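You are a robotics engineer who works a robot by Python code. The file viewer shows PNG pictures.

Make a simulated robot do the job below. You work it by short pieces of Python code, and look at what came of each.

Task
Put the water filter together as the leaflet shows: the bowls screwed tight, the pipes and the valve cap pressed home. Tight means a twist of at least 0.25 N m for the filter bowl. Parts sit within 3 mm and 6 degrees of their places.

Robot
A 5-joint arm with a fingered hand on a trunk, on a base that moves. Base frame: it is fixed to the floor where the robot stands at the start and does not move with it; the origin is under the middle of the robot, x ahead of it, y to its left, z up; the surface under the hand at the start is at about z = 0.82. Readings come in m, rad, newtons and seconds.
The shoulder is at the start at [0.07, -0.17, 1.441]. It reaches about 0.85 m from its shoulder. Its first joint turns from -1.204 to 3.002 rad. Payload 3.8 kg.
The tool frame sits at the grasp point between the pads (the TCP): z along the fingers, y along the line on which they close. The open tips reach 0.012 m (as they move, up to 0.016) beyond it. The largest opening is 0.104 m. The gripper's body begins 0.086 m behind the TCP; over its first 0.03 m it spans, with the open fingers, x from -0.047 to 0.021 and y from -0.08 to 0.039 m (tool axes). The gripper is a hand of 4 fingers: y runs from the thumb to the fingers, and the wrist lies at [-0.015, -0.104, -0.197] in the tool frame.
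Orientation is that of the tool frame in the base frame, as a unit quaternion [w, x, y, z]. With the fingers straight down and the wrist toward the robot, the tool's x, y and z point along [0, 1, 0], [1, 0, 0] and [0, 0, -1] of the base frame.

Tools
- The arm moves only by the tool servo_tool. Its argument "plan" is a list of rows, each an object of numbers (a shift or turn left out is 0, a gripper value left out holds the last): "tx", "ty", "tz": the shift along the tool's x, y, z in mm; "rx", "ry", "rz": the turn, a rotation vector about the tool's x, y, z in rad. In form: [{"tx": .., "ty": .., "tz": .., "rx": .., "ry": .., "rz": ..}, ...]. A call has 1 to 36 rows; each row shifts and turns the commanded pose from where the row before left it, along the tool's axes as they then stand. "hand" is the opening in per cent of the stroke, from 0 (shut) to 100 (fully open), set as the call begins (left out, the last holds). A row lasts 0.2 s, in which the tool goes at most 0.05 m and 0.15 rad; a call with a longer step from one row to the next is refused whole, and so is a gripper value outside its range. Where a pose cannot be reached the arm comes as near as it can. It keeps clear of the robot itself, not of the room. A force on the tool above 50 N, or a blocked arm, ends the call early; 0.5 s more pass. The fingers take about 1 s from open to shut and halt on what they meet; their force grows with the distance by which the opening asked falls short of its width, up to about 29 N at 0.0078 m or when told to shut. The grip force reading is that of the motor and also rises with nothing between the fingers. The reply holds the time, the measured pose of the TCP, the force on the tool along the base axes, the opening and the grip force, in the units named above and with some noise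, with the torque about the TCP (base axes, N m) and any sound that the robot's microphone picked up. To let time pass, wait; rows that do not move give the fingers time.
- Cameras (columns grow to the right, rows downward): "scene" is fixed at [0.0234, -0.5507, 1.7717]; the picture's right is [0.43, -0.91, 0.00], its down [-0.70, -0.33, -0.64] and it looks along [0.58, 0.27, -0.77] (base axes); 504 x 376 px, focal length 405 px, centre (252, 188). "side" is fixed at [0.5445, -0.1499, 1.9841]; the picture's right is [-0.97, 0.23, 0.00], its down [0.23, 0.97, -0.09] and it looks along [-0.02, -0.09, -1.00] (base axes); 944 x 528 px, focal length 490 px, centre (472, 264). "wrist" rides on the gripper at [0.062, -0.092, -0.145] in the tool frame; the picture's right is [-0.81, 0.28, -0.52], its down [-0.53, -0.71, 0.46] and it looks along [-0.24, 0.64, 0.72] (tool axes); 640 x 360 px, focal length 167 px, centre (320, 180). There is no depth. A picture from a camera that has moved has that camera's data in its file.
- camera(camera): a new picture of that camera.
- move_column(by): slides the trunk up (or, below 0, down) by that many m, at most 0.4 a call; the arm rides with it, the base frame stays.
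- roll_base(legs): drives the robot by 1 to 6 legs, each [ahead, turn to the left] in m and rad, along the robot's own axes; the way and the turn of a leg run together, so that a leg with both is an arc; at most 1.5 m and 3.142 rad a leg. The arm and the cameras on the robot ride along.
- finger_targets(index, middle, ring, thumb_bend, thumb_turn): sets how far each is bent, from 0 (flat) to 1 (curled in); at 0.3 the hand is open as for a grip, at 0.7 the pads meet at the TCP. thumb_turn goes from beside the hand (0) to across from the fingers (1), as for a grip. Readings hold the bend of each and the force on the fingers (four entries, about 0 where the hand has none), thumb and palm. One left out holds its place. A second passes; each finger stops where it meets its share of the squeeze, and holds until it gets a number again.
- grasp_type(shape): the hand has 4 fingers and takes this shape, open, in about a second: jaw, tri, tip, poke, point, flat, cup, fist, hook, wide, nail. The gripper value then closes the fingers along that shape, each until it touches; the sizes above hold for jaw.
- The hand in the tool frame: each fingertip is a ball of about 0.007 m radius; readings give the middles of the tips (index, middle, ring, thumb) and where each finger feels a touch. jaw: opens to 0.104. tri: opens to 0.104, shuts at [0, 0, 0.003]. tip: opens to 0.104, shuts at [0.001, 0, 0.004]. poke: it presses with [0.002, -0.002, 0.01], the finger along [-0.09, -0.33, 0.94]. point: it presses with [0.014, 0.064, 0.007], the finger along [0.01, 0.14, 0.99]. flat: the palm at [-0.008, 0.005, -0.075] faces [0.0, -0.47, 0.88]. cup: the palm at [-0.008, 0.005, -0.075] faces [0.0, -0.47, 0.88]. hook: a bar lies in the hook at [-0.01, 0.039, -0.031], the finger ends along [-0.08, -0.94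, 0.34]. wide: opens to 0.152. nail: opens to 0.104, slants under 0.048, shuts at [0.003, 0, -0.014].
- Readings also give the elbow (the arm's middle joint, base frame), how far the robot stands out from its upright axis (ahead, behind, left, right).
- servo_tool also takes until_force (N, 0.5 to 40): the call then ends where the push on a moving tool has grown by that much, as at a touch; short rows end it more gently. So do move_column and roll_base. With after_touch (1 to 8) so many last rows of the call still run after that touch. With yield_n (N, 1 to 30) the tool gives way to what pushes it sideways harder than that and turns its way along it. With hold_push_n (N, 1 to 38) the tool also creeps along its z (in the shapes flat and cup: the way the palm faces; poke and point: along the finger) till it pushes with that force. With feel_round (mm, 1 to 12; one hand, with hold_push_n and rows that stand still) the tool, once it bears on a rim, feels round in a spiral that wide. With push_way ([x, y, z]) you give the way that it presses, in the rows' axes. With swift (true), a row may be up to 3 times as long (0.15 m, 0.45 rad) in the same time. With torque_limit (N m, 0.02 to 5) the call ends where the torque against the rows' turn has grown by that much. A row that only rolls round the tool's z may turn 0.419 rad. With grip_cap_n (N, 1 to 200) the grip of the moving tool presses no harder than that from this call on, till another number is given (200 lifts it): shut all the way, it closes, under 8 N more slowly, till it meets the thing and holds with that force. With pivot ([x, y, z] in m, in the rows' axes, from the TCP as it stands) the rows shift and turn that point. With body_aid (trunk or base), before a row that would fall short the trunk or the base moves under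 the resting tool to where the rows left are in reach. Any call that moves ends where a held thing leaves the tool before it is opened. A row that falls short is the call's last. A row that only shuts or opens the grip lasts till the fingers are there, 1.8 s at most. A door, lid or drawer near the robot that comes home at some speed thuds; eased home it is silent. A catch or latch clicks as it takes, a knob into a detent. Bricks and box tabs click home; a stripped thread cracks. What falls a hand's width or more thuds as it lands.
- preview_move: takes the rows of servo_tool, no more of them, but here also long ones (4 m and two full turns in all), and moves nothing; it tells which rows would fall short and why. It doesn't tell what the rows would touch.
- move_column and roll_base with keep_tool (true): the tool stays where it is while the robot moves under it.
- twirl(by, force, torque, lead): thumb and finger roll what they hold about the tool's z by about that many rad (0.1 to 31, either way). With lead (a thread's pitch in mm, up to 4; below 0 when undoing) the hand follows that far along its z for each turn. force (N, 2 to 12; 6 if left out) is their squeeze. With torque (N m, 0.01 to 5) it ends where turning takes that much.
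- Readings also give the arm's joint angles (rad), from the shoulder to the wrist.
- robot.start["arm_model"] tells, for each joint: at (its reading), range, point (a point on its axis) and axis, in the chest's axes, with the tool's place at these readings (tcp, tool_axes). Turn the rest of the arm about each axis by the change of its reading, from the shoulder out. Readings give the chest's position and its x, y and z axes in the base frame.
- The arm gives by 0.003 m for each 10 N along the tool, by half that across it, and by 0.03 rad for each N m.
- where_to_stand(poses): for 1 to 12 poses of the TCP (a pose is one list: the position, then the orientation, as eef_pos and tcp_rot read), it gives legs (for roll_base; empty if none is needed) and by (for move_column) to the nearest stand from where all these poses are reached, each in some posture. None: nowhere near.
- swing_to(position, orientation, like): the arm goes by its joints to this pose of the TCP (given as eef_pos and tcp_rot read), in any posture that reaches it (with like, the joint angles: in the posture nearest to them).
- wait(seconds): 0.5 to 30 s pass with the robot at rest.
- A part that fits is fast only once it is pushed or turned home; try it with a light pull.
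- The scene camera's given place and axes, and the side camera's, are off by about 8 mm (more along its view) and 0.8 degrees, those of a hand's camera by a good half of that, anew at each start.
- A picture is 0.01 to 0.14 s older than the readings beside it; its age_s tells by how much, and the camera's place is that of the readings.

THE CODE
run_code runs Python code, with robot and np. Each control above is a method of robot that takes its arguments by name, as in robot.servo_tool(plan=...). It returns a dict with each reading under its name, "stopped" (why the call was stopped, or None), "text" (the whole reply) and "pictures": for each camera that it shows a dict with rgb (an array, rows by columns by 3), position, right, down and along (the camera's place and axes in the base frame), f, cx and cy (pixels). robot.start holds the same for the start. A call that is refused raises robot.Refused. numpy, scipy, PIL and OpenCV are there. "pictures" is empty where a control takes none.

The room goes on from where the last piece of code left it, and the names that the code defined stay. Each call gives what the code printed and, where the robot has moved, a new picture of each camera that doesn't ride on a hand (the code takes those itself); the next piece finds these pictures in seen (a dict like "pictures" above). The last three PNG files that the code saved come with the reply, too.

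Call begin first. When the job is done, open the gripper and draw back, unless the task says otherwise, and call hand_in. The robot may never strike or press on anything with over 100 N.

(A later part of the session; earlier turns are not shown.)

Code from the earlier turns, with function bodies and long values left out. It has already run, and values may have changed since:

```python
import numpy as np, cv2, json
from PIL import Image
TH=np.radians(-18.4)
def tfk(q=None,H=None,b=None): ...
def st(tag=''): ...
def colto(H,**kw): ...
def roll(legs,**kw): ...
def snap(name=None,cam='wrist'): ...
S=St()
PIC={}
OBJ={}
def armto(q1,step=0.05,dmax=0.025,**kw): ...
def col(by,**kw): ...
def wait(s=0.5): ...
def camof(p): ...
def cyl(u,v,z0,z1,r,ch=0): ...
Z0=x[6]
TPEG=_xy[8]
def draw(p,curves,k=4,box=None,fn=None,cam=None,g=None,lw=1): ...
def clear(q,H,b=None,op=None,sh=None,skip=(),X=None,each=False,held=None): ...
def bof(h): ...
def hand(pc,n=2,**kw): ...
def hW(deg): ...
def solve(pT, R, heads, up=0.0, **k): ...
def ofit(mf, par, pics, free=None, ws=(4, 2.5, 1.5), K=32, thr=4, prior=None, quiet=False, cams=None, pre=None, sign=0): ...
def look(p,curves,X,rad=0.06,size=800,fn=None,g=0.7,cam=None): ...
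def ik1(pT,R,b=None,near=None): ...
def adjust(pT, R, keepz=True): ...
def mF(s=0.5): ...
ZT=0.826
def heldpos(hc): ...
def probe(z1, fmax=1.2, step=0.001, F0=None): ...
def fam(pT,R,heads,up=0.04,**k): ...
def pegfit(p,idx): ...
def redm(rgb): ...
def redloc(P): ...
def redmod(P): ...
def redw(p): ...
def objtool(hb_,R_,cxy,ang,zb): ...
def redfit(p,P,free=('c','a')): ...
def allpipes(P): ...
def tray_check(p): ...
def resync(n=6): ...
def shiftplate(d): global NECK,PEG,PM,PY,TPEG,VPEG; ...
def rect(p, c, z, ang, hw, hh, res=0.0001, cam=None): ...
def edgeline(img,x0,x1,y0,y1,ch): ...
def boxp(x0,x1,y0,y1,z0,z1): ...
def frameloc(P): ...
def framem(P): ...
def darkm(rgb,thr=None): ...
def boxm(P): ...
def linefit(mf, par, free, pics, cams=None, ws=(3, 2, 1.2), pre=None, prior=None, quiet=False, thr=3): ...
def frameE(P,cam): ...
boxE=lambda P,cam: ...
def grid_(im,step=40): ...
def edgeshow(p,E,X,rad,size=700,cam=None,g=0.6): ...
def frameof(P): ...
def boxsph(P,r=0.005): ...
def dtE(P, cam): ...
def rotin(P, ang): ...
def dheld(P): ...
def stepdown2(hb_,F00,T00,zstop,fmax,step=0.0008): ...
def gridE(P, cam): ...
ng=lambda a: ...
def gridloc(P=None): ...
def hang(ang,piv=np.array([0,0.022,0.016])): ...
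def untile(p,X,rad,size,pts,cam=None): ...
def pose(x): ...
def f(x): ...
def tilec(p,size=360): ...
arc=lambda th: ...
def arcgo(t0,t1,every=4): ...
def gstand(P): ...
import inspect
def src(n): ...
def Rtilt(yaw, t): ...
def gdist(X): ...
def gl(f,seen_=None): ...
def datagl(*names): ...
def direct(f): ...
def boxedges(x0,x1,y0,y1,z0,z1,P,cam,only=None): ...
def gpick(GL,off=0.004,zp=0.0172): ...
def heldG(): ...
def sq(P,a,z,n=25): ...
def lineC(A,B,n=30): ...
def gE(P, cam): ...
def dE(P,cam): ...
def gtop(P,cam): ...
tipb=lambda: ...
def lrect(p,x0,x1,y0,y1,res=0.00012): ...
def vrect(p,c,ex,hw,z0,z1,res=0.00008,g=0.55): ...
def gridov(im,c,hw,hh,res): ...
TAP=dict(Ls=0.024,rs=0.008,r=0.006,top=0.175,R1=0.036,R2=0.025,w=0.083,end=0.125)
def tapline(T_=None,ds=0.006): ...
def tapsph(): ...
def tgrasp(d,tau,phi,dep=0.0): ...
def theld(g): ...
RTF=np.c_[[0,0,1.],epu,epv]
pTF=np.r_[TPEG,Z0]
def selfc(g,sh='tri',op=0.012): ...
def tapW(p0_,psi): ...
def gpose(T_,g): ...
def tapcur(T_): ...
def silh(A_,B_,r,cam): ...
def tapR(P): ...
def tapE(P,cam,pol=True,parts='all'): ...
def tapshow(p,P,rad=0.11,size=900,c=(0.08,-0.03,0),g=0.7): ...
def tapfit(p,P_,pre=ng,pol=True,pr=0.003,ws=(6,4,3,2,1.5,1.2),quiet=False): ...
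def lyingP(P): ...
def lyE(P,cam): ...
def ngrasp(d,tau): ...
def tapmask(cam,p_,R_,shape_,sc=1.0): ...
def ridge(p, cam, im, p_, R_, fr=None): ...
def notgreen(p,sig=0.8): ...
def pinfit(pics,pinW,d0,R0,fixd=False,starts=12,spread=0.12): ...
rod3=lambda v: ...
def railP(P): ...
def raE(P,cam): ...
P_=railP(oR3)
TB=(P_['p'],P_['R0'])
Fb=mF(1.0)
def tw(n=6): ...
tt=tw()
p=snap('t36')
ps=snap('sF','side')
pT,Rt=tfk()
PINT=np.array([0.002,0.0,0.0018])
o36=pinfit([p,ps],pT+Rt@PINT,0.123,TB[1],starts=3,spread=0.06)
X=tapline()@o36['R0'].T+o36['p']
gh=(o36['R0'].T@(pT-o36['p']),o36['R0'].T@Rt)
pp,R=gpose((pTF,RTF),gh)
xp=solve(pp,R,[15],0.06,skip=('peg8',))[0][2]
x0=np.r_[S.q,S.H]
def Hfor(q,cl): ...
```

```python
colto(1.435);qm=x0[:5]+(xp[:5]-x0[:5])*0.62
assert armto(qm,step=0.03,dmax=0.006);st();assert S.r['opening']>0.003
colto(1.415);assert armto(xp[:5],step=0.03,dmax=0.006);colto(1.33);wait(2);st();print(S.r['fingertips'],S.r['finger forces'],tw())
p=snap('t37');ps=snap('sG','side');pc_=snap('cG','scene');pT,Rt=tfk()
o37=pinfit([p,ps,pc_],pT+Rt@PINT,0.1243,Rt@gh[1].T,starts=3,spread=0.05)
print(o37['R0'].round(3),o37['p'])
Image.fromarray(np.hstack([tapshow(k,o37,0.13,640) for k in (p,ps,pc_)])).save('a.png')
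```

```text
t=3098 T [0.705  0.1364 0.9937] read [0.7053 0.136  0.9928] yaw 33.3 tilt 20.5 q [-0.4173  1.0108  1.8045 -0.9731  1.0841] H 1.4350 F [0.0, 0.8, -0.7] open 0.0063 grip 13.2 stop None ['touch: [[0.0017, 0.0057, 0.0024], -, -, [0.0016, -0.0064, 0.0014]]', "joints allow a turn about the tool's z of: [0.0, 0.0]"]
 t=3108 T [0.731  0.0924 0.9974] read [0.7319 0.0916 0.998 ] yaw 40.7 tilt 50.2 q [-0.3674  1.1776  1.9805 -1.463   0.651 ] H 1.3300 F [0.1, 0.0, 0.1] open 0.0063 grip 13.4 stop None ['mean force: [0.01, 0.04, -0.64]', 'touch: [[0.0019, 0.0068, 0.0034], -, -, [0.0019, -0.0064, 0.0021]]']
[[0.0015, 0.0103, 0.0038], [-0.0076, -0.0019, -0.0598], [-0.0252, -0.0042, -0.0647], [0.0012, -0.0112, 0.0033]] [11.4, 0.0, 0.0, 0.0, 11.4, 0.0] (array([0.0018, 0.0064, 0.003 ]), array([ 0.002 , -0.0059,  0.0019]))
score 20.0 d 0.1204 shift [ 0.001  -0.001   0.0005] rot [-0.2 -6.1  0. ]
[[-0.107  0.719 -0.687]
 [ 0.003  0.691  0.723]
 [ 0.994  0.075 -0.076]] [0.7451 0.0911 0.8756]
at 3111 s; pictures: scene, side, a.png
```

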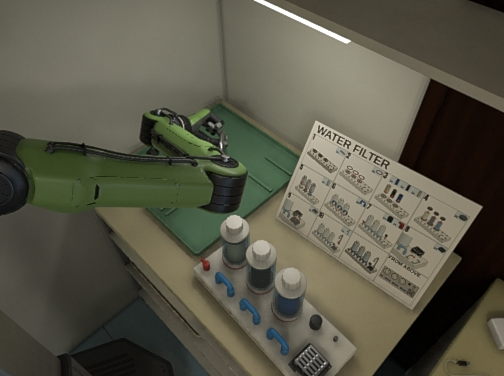

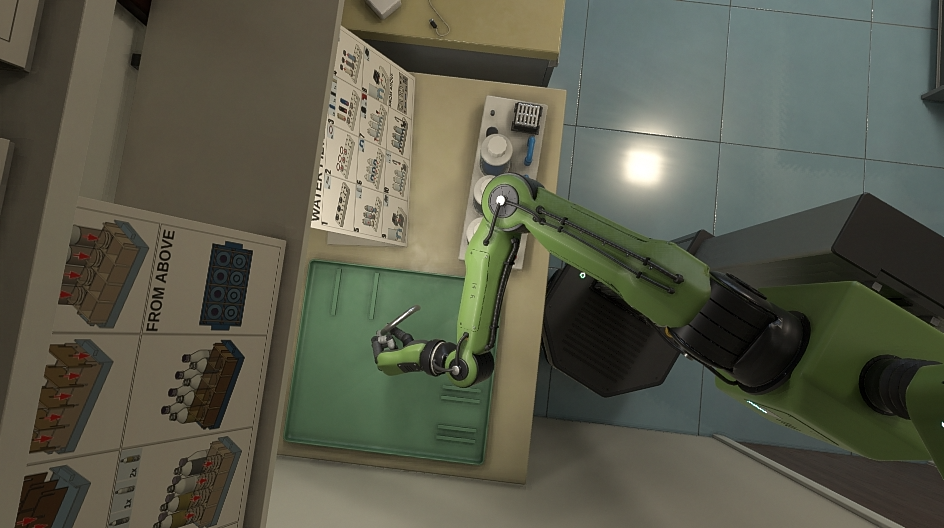

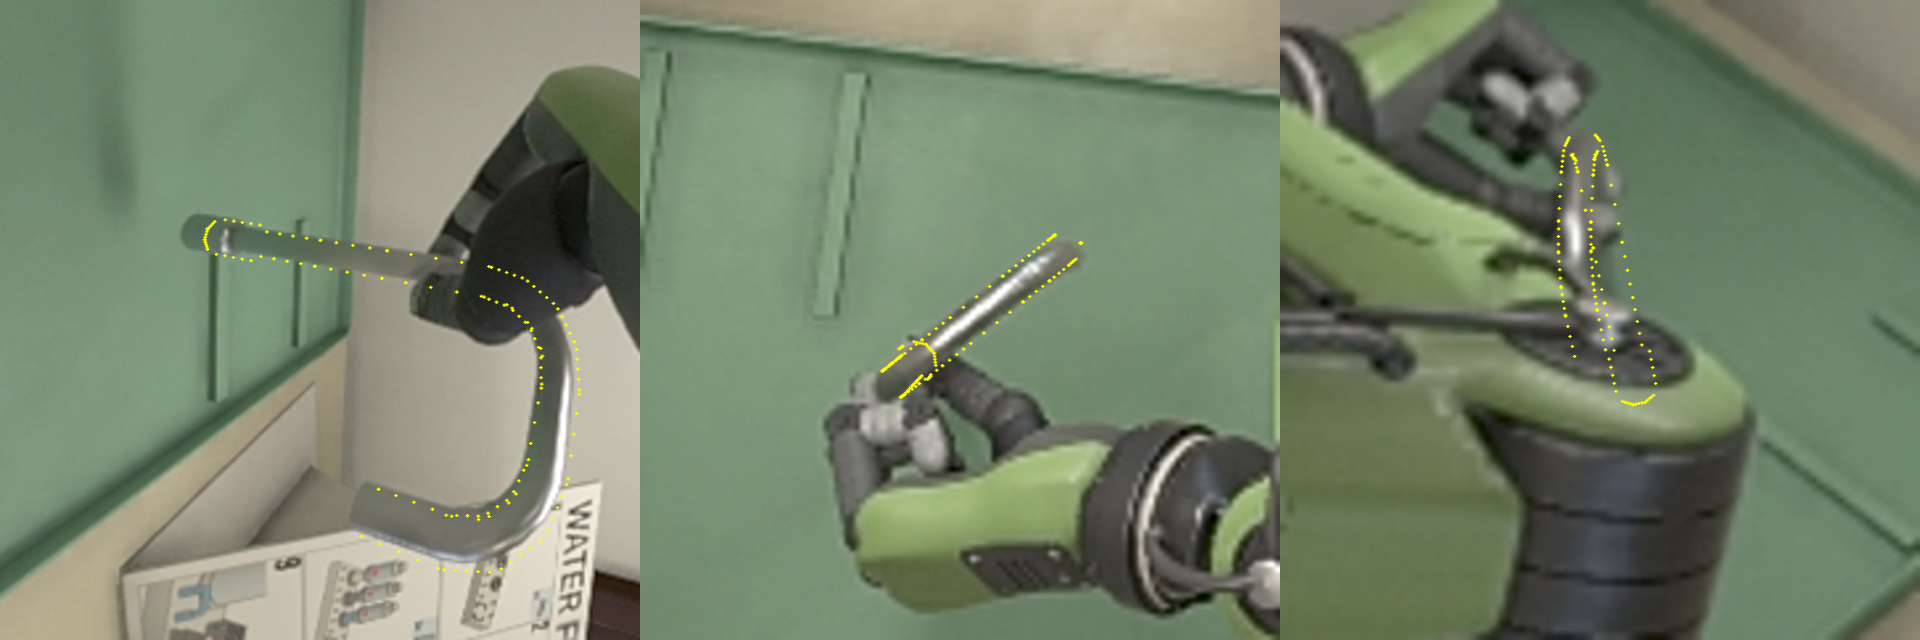

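```python
def heldP(gh_,p=None):
    pT_,R_=tfk() if p is None else tfk(p['q'],p['H'],p['b']);Rw=R_@gh_[1].T;return dict(TAP,p=pT_-Rw@gh_[0],R0=Rw,rv=np.zeros(3))
def cropw(p,P,box=(170,120,440,360),sc=4,g=0.6):
    cur=[np.vstack([lineC(e[0],e[1],4) for e in tapE(P,camof(p))])] if P is not None else []
    return draw(p,cur,sc,box,cam=camof(p),g=g)
Image.fromarray(np.hstack([cropw(PIC['t36'],heldP(gh,PIC['t36']),sc=3.5),cropw(PIC['t37'],heldP(gh,PIC['t37']),sc=3.5)])).save('a.png')
```

```text
at 3111 s; pictures: a.png
```

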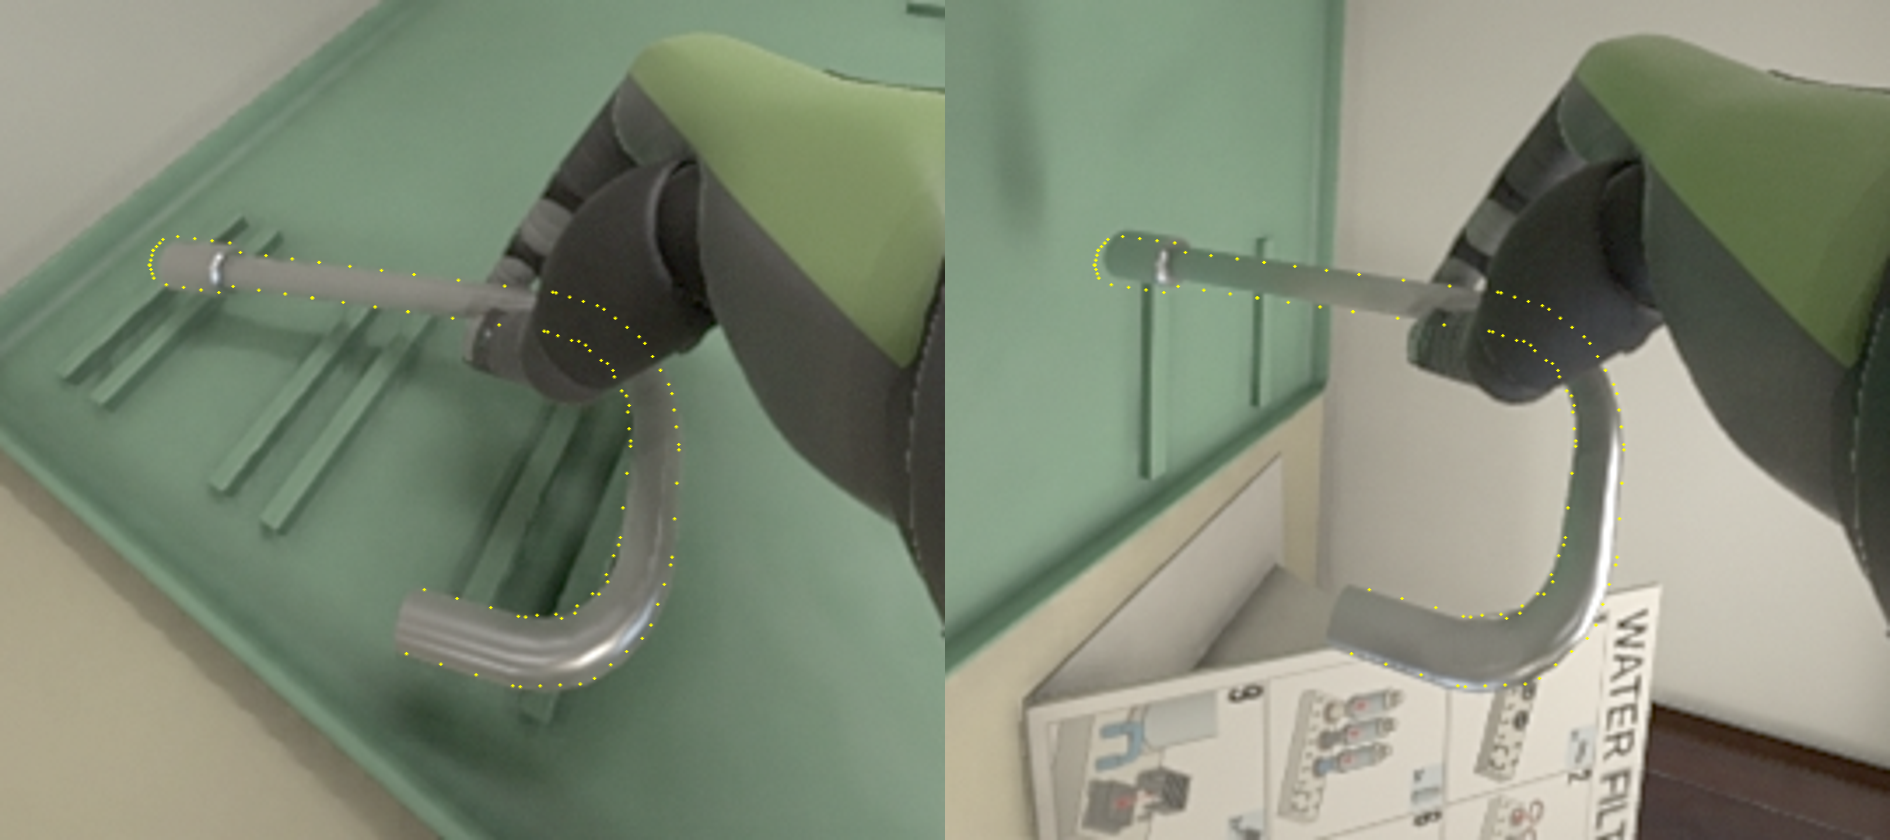

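```python
gray=lambda a:a.mean(-1)
def hfit(pics,gh_,free=('rv','d','sh'),ws=(2.5,2,1.5,1.2),par=None,thr=2,quiet=False):
    # in-hand pose from edges; the stem passes through the pinch
    P0_h=heldP(gh_,pics[0]);pT_,R_=tfk(pics[0]['q'],pics[0]['H'],pics[0]['b']);d0=(P0_h['R0'].T@(pT_+R_@PINT-P0_h['p']))[0];pinW=pT_+R_@PINT
    def mk(P):
        Rw=rod3(P['rv'])@P0_h['R0'];return dict(P,p=pinW+P['sh']-Rw[:,0]*P['d'],R0=Rw,rv=np.zeros(3))
    P_=dict(TAP,rv=np.zeros(3),d=d0,sh=np.zeros(3));P_.update(par or {})
    o_=linefit(lambda P,c:tapE(mk(P),c,False),P_,list(free),pics,pre=gray,ws=ws,prior={'rv':0.05,'d':0.001,'sh':0.0004,'r':0.001,'rs':0.001,'top':0.001,'w':0.001,'R1':0.002,'R2':0.002},thr=thr,quiet=quiet)
    P_=mk(o_);return P_,(P_['R0'].T@(pT_-P_['p']),P_['R0'].T@R_)
P37,gh37=hfit([PIC['t37']],gh,free=('rv','d','sh','r','rs'));print(P37['R0'].round(3))
a=cropw(PIC['t37'],P37,sc=3.5)
colto(1.475);r=roll([[0,hW(15)-S.b[2]]]);st();print(np.degrees(S.b[2]-TH),S.r['finger forces'])
S.held=theld(gh37);pp,R=gpose((pTF,RTF),gh37);x=ik1(pp+[0,0,0.045],R);print(x.round(3),clear(x[:5],x[5],each=True))
assert armto(x[:5],step=0.03,dmax=0.006);colto(x[5],until_force=2.5);wait(1.5);st();print(S.r['fingertips'],S.r['finger forces'])
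p=snap('t38');Image.fromarray(np.hstack([a,cropw(p,heldP(gh37,p),sc=3.5)])).save('a.png')
```

```text
linefit n 144 med 0.16 {'rv': [0.0068, -0.0457, -0.0199], 'd': 0.1232, 'sh': [-0.0, 0.0009, 0.0001], 'r': 0.0059, 'rs': 0.009}
[[-0.047  0.736 -0.675]
 [-0.007  0.676  0.737]
 [ 0.999  0.04  -0.026]]
 t=3116 T [ 0.5586 -0.4265  1.1421] read [ 0.5587 -0.4275  1.1423] yaw -6.5 tilt 50.3 q [-0.3693  1.1797  1.9804 -1.4619  0.6537] H 1.4745 F [0.9, 0.4, 0.2] open 0.0063 grip 13.1 stop None ['touch: [[0.0031, 0.0062, 0.0032], -, -, [0.0007, -0.0062, 0.002]]']
15.751907149492704 [11.4, 0.0, 0.0, 0.1, 11.3, 0.0]
[-0.379  1.13   1.918 -1.39   0.624  1.393] {'peg8': 0.0227, 'vcap': 0.0353, 'plate': 0.0362, 'dtray': 0.0436, 'peg7': 0.0489}
 t=3125 T [ 0.5532 -0.4333  1.0316] read [ 0.5541 -0.4337  1.0321] yaw -6.1 tilt 48.8 q [-0.3818  1.1339  1.9184 -1.3881  0.6295] H 1.3932 F [-0.3, -0.5, -1.6] open 0.0058 grip 13.0 stop None ['mean force: [-0.22, -0.2, -0.64]', 'touch: [[0.0018, 0.0061, 0.003], -, -, [0.002, -0.006, 0.0024]]']
[[0.0005, 0.0102, 0.004], [-0.0076, -0.0019, -0.0598], [-0.0252, -0.0042, -0.0647], [0.0014, -0.0098, 0.0029]] [11.6, 0.1, 0.0, 0.0, 11.6, 0.1]
at 3125 s; pictures: scene, side, a.png
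```

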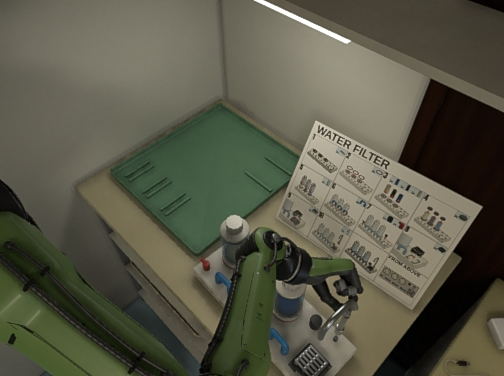

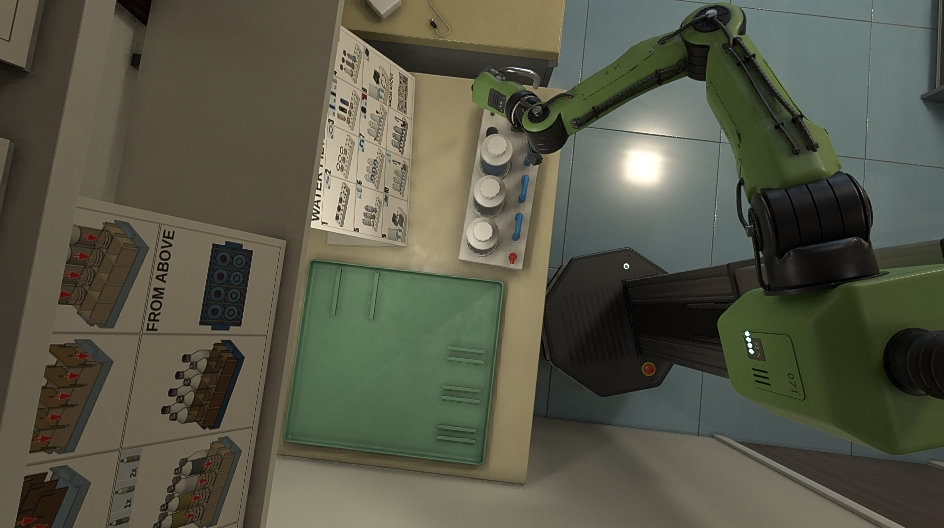

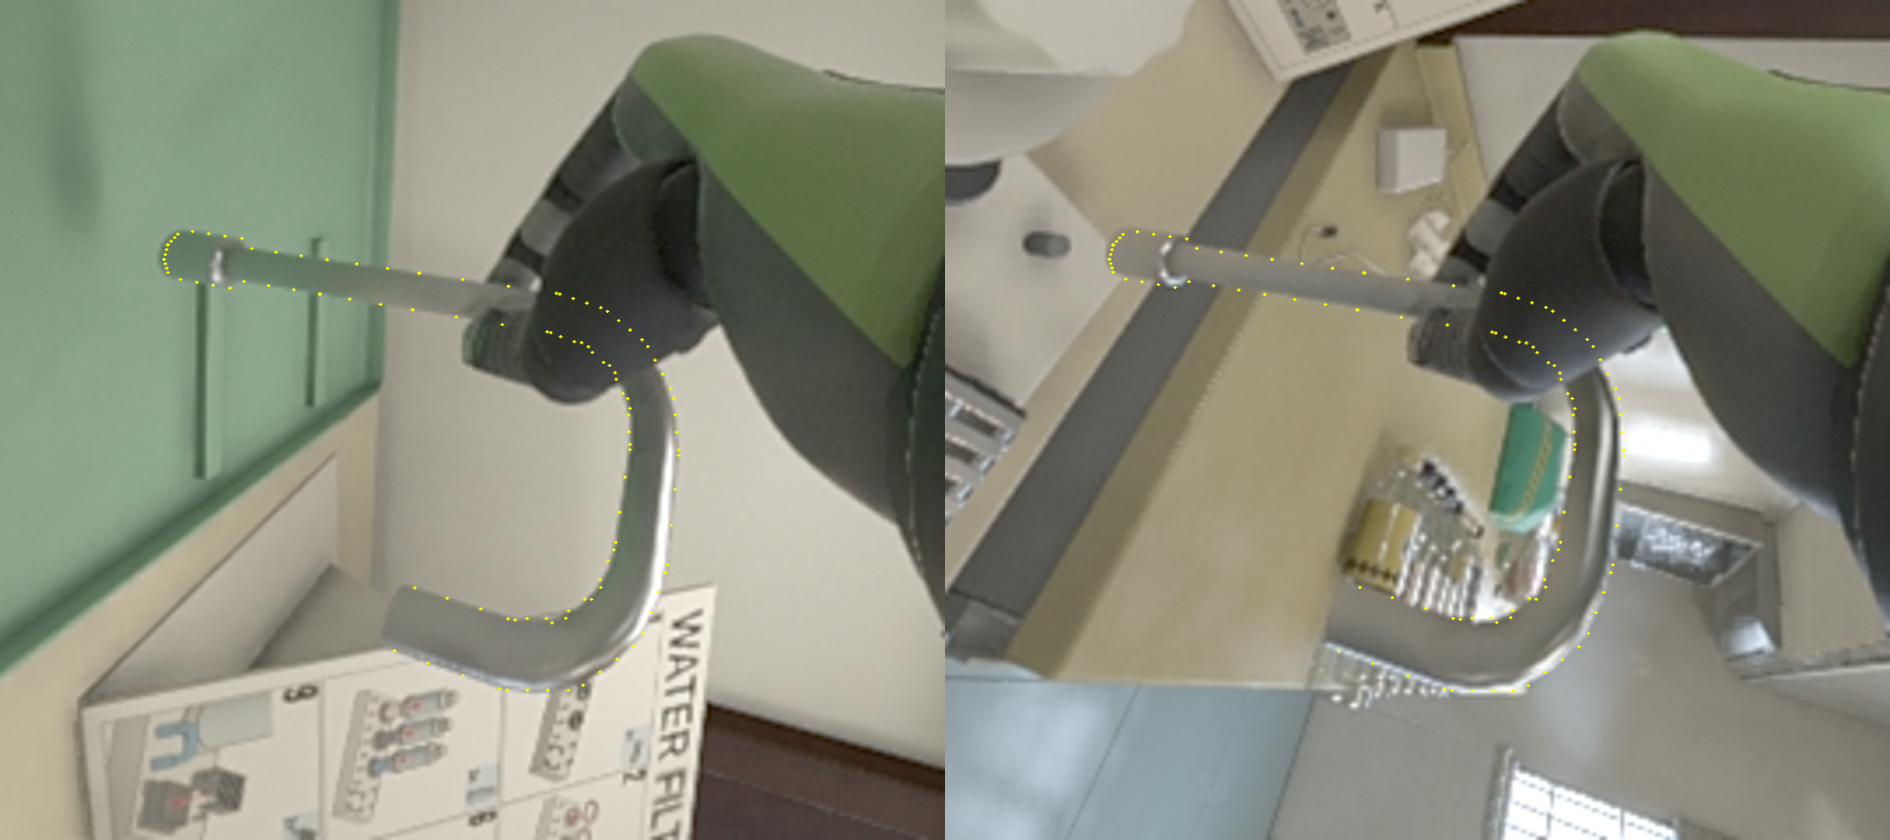

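```python
col(-0.021,until_force=2.0);wait(1.0);p=snap('t39');ps=snap('sH','side');pc_=snap('cH','scene')
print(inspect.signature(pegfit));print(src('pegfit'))
P39,gh39=hfit([p],gh37);print(P39['R0'].round(3),P39['p']-[0,0,Z0])
P39b,gh39b=hfit([p,pc_,ps],gh37);print(P39b['R0'].round(3),P39b['p']-[0,0,Z0])
def circ(c,r,z,n=24): t=np.linspace(0,2*np.pi,n,endpoint=False);return np.c_[c[0]+r*np.cos(t),c[1]+r*np.sin(t),np.full(n,z)]
def both(p,P,tp,rad=0.03,size=600,g=0.7):
    cur=[np.vstack([lineC(e[0],e[1],4) for e in tapE(P,camof(p))]),circ(tp,0.00475,Z0+0.0127),circ(tp,0.00475,Z0)]
    return np.vstack([look(p,cur,np.r_[tp,Z0+0.02],rad,size,g=g),look(p,[],np.r_[tp,Z0+0.02],rad,size,g=g)])
Image.fromarray(np.hstack([both(p,P39,TPEG),both(PIC['t38'],heldP(gh39,PIC['t38']),TPEG,0.04),both(pc_,P39,TPEG,0.05)])).save('a.png')
Image.fromarray(np.hstack([tapshow(k,P39,0.11,900) for k in (ps,pc_)])).save('b.png')
```

```text
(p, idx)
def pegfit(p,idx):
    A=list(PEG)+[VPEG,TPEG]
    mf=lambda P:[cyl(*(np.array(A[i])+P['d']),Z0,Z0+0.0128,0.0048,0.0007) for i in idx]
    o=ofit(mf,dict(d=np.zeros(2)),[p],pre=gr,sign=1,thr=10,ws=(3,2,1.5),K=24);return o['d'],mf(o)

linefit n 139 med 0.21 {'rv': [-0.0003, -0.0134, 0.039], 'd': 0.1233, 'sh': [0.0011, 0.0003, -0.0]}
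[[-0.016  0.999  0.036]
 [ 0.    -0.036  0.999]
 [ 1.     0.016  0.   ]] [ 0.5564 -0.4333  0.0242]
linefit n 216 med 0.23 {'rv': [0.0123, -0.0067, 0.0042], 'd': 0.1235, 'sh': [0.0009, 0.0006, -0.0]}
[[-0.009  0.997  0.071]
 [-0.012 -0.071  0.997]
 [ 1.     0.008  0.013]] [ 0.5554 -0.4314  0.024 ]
at 3128 s; pictures: scene, side, a.png, b.png
```

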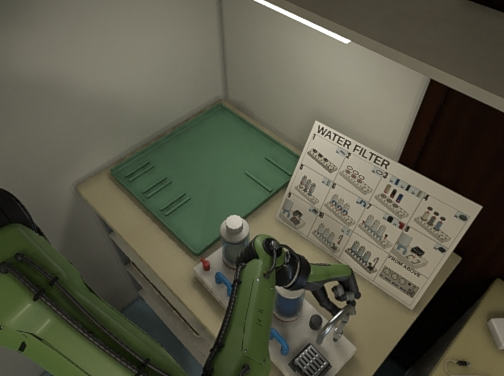

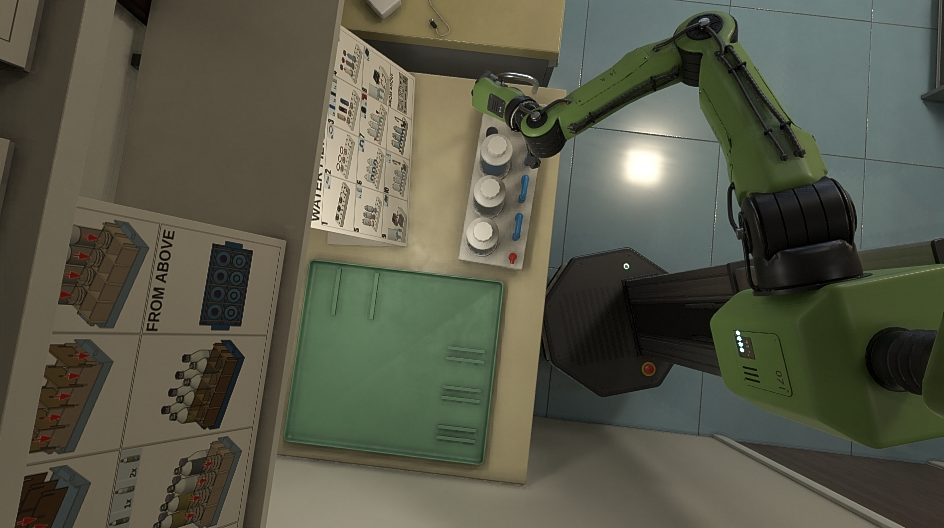

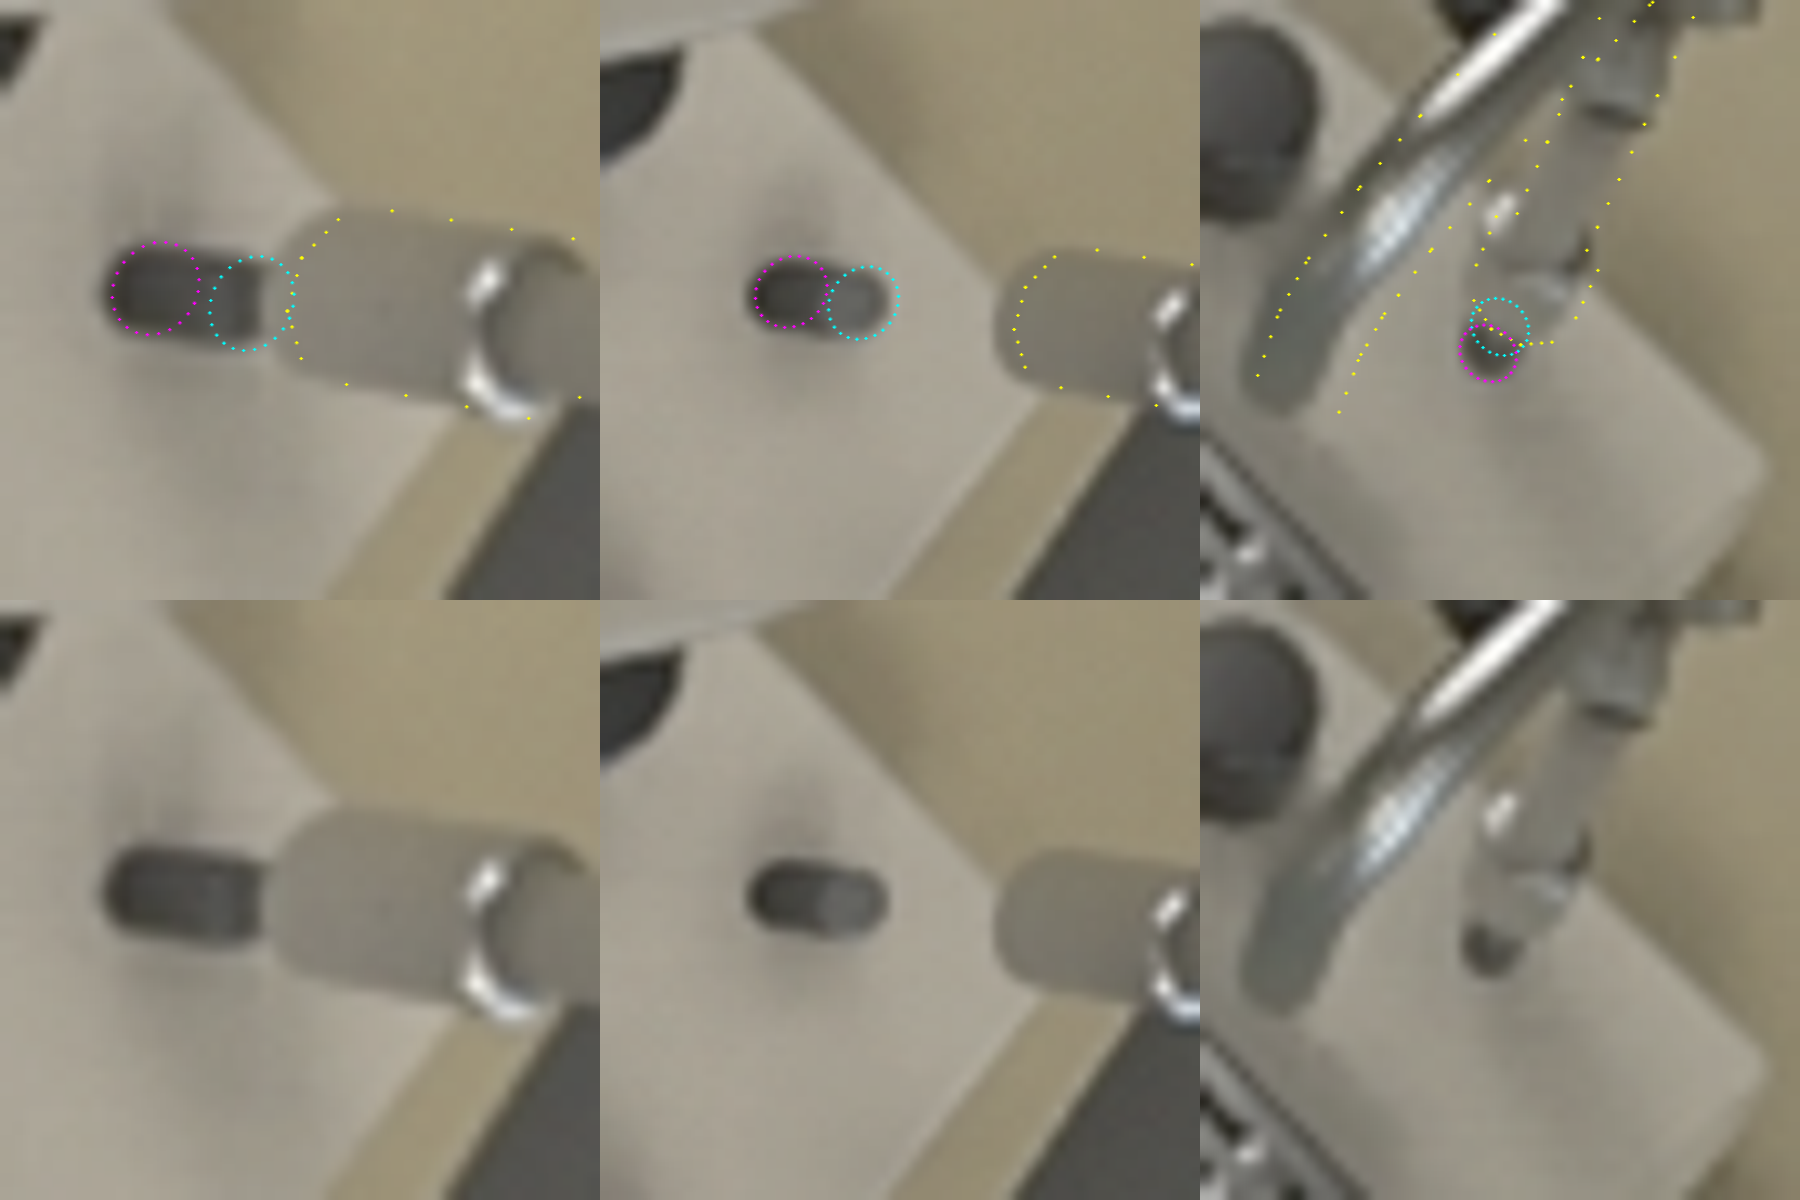

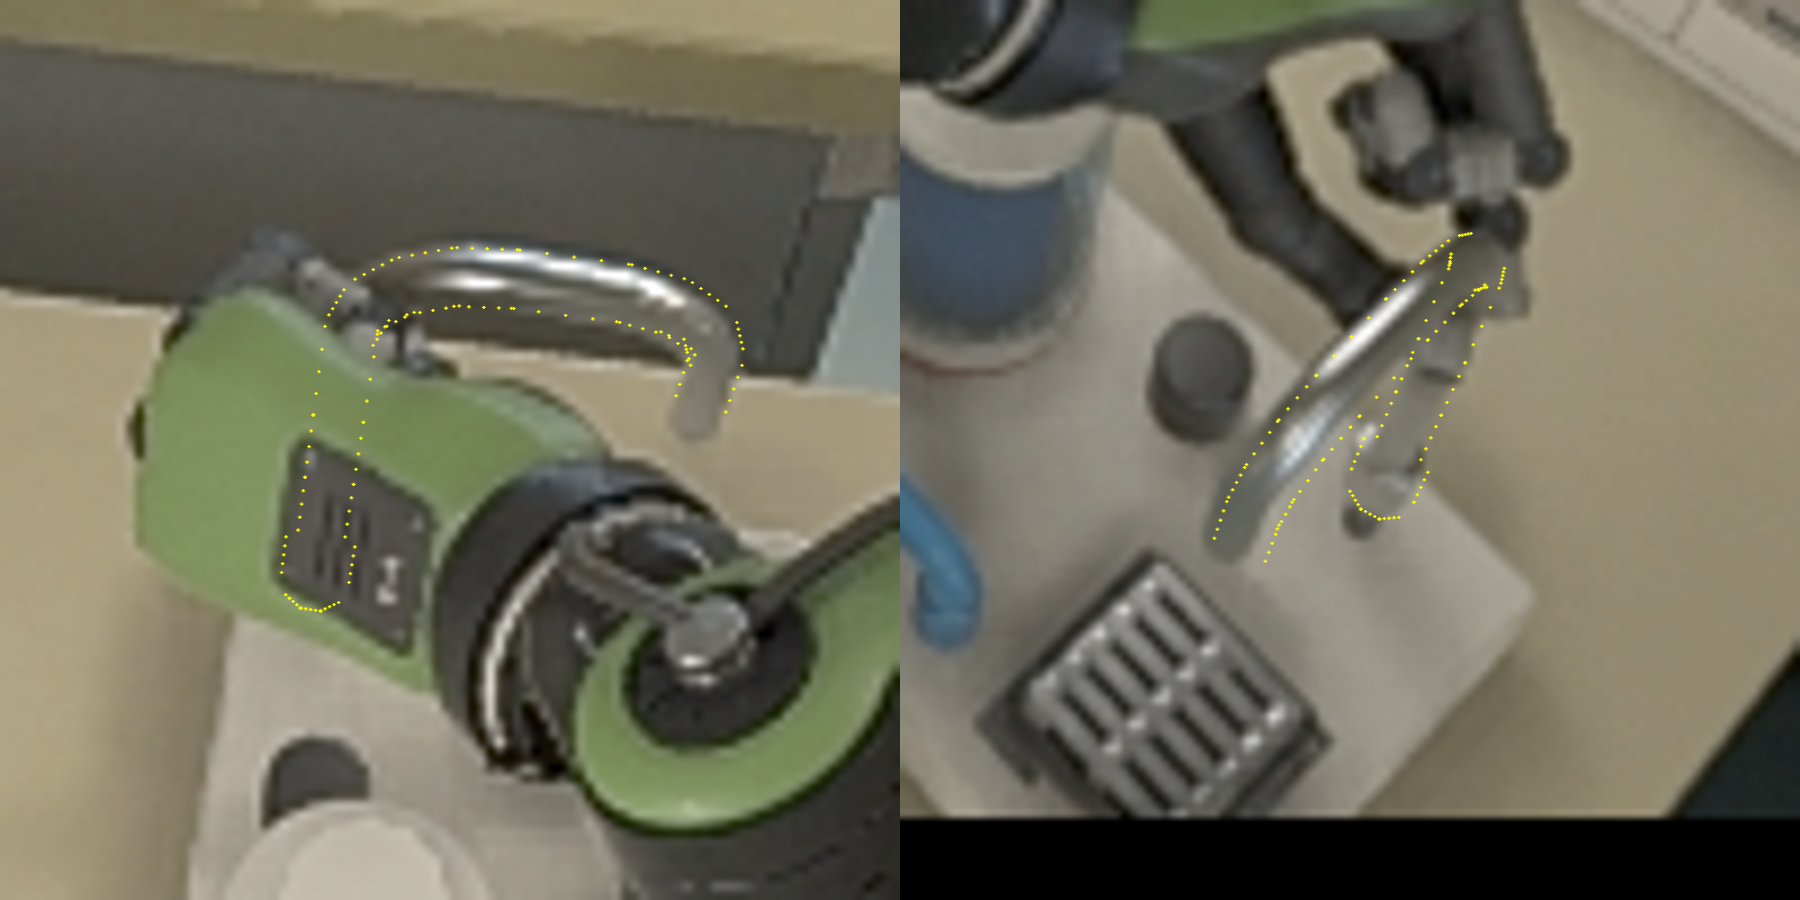

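```python
def sockoff(p,pc_,zs,c0,pegd=None):
    mfS=lambda P:[cyl(P['c'][0],P['c'][1],Z0+P['z'],Z0+P['z']+0.0235,P['r'],0.0006)]
    oS=ofit(mfS,dict(c=np.array(c0),z=zs,r=0.0087),[p],pre=gray,sign=1,thr=2,ws=(3,2,1.5),K=32,free=['c','r']) if 'free' in inspect.signature(ofit).parameters else None
    return oS
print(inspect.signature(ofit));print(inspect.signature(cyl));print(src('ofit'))
d38,m38=pegfit(PIC['t38'],[8]);print(d38)
```

```text
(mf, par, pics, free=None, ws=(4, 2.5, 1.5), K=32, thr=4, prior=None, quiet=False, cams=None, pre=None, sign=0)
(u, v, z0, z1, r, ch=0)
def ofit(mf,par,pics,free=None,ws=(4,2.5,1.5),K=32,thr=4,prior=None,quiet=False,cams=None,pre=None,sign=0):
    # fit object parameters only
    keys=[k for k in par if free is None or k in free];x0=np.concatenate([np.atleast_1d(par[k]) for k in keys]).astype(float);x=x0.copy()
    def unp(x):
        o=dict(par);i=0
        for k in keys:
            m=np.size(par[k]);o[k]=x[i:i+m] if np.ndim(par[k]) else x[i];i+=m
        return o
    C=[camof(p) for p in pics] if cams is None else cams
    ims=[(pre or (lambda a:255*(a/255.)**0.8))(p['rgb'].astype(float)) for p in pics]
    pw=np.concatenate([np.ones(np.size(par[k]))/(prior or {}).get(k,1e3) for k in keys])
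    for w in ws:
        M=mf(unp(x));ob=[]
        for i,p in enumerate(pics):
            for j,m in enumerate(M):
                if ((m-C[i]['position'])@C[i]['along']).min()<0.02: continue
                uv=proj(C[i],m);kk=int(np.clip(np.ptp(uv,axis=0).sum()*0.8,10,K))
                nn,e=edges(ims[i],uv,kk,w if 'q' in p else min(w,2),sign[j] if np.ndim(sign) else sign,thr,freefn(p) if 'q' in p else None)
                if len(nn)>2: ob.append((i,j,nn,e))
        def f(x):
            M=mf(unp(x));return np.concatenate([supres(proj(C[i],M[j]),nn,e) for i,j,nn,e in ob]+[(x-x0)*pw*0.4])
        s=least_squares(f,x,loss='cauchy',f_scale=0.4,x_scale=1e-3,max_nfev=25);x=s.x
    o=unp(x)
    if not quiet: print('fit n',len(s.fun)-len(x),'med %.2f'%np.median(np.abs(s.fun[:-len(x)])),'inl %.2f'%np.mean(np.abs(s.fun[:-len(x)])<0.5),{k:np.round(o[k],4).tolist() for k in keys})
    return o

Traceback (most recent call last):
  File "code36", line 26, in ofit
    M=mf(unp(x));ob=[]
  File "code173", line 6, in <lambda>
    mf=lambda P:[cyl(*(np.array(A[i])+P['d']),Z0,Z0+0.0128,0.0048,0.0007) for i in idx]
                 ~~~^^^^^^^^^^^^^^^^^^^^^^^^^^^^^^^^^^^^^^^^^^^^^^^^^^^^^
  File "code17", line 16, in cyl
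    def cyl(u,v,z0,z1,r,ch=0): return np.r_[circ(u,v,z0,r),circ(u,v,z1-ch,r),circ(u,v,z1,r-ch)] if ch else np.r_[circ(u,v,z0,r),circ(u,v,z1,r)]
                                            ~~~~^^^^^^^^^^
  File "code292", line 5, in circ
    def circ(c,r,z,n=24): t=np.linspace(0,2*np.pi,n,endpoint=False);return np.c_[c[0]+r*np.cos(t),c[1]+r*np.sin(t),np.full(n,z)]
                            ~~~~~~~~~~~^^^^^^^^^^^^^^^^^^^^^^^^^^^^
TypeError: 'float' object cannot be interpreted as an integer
at 3128 s; pictures: none, as the robot has not moved
```

```python
circ2=circ
def circ(u,v,z,r,n=48): t=np.linspace(0,2*np.pi,n,endpoint=False);return np.c_[u+r*np.cos(t),v+r*np.sin(t),np.full(n,z)]
def both(p,sc_,zs,tp,rad=0.03,size=600,g=0.7):
    cur=[circ2(sc_,0.0087,Z0+zs),circ2(sc_,0.0087,Z0+zs+0.0235),circ2(tp,0.00475,Z0+0.0127),circ2(tp,0.00475,Z0)]
    return np.vstack([look(p,cur,np.r_[tp,Z0+0.02],rad,size,g=g),look(p,[],np.r_[tp,Z0+0.02],rad,size,g=g)])
d38,m38=pegfit(PIC['t38'],[8]);print(d38)
def sockfit(p,c0,zs,free=('c','r')):
    mfS=lambda P:[cyl(P['c'][0],P['c'][1],Z0+P['z'],Z0+P['z']+0.0235,P['r'],0.0006)]
    return ofit(mfS,dict(c=np.array(c0),z=zs,r=0.0087),[p],free=list(free),pre=gray,sign=1,thr=1.5,ws=(3,2,1.5),K=32,prior={'r':0.0005})
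oS=sockfit(PIC['t38'],[0.5553,-0.4312],0.045);oS2=sockfit(PIC['t39'],oS['c'],0.024)
Image.fromarray(np.hstack([both(PIC['t39'],oS2['c'],0.024,TPEG+d38,0.04),both(PIC['t38'],oS['c'],0.045,TPEG+d38,0.05),both(pc_,oS['c'],0.024,TPEG+d38,0.04)])).save('a.png')
```

```text
fit n 17 med 0.12 inl 1.00 {'d': [-0.0008, 0.0006]}
[-0.0008  0.0006]
fit n 24 med 0.17 inl 0.83 {'c': [0.5544, -0.4296], 'r': 0.008}
fit n 24 med 0.13 inl 0.79 {'c': [0.555, -0.4305], 'r': 0.0084}
at 3128 s; pictures: a.png
```

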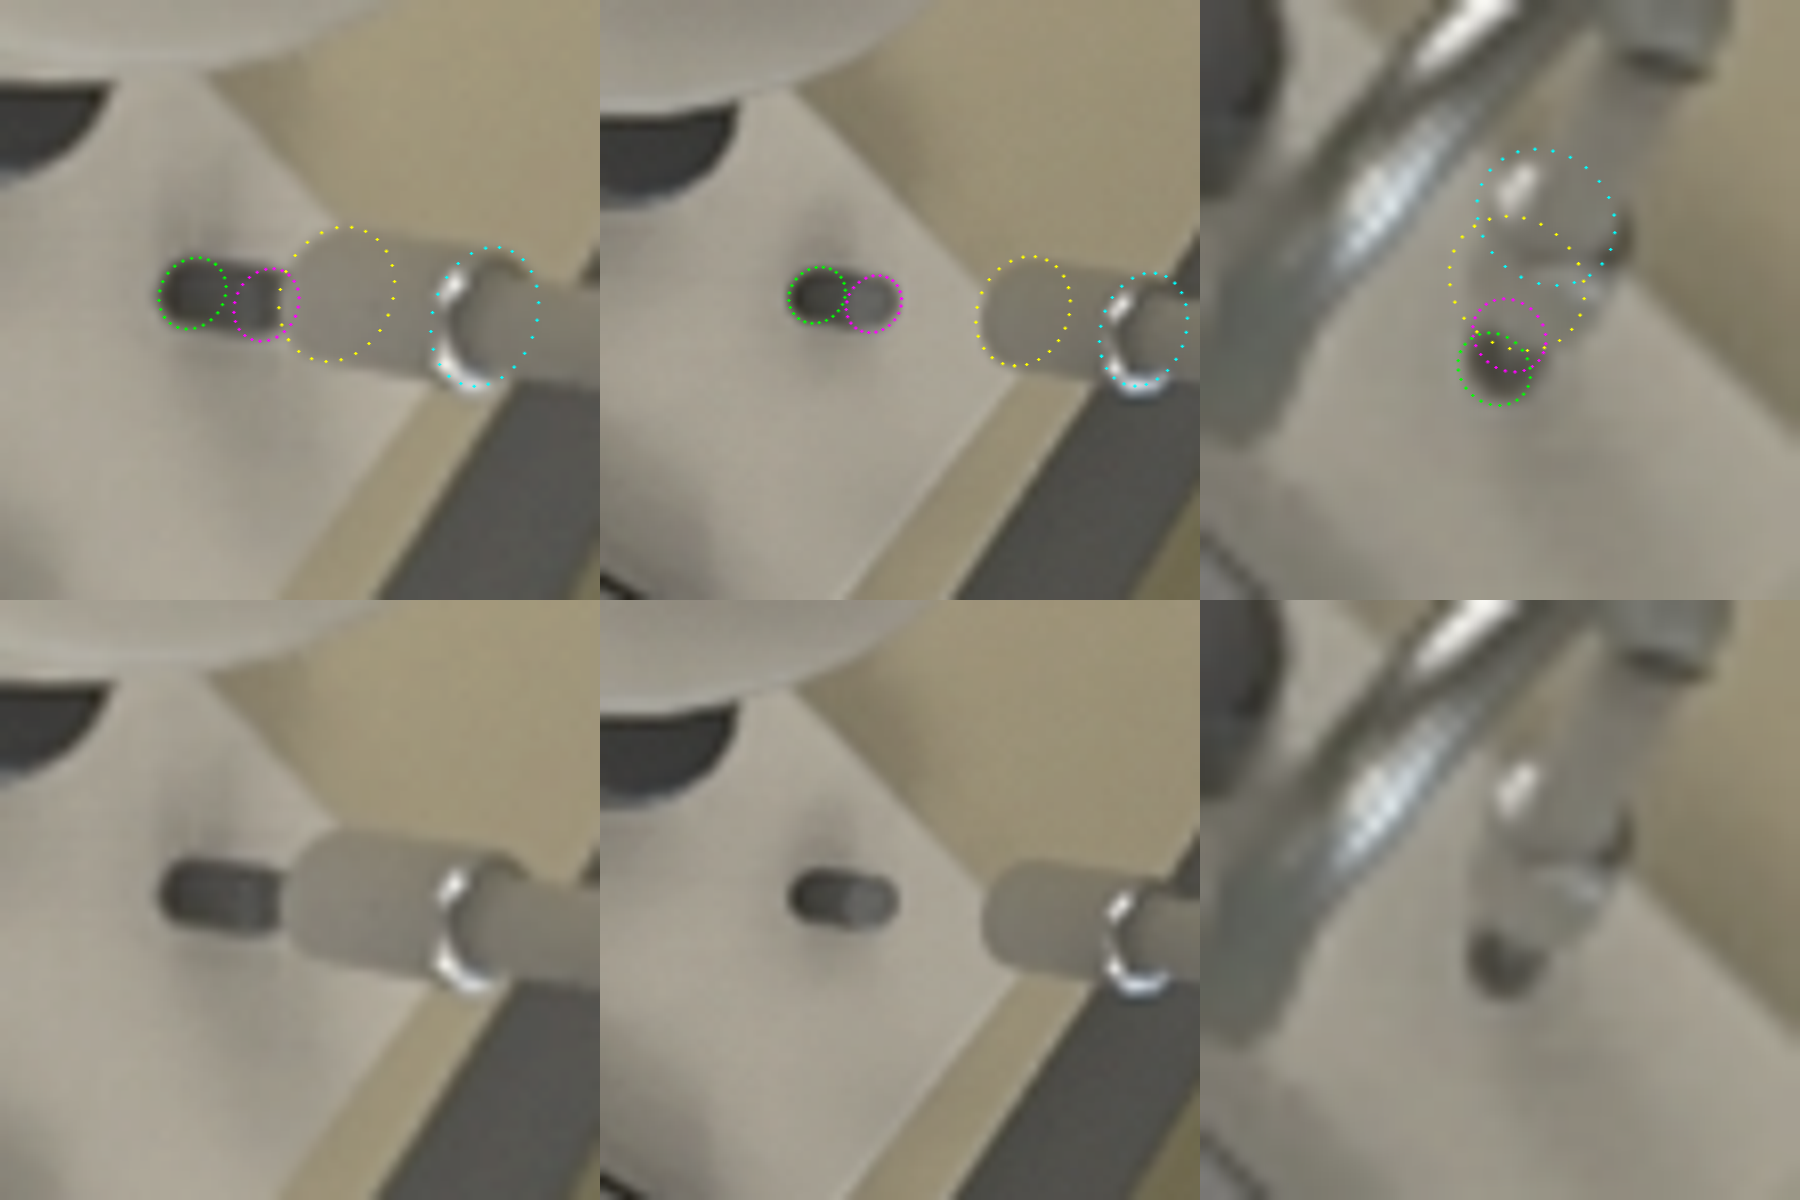

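```python
TP_=TPEG+d38;pT,Rt=tfk();hb=Rt.T@(np.r_[TP_+[0.0022,0.0008],Z0+0.0233]-pT);print(hb)
adjust(pT+[-0.0022,-0.0008,0],Rt);col(-0.007,until_force=1.5);wait(1);st();print(heldpos(hb)-np.r_[TP_,Z0],S.r['fingertips'])
p=snap('t40');pc_=snap('cI','scene');hp=heldpos(hb);zs=hp[2]-Z0
oS=sockfit(p,hp[:2],zs,free=('c',));print(oS['c']-TP_)
Image.fromarray(np.hstack([both(p,hp[:2],zs,TP_,0.03),both(pc_,hp[:2]+[0,-0.0009],zs,TP_+[0,-0.0009],0.04)])).save('a.png')
```

```text
[0.0971 0.0012 0.0817]
 t=3131 T [ 0.5516 -0.4344  1.004 ] read [ 0.5521 -0.4348  1.0045] yaw -6.1 tilt 48.8 q [-0.3956  1.1427  1.9209 -1.384   0.6453] H 1.3665 F [0.2, -0.1, 0.2] open 0.0058 grip 13.4 stop None ['mean force: [0.03, -0.14, -0.56]', 'touch: [[0.0014, 0.0057, 0.004], -, -, [0.0021, -0.0056, 0.0022]]']
[ 0.0005 -0.0002  0.0167] [[0.0005, 0.0102, 0.004], [-0.0076, -0.0019, -0.0598], [-0.0252, -0.0042, -0.0647], [0.0014, -0.0098, 0.0029]]
fit n 24 med 0.20 inl 0.75 {'c': [0.5534, -0.4319]}
[ 0.0008 -0.    ]
at 3131 s; pictures: scene, side, a.png
```

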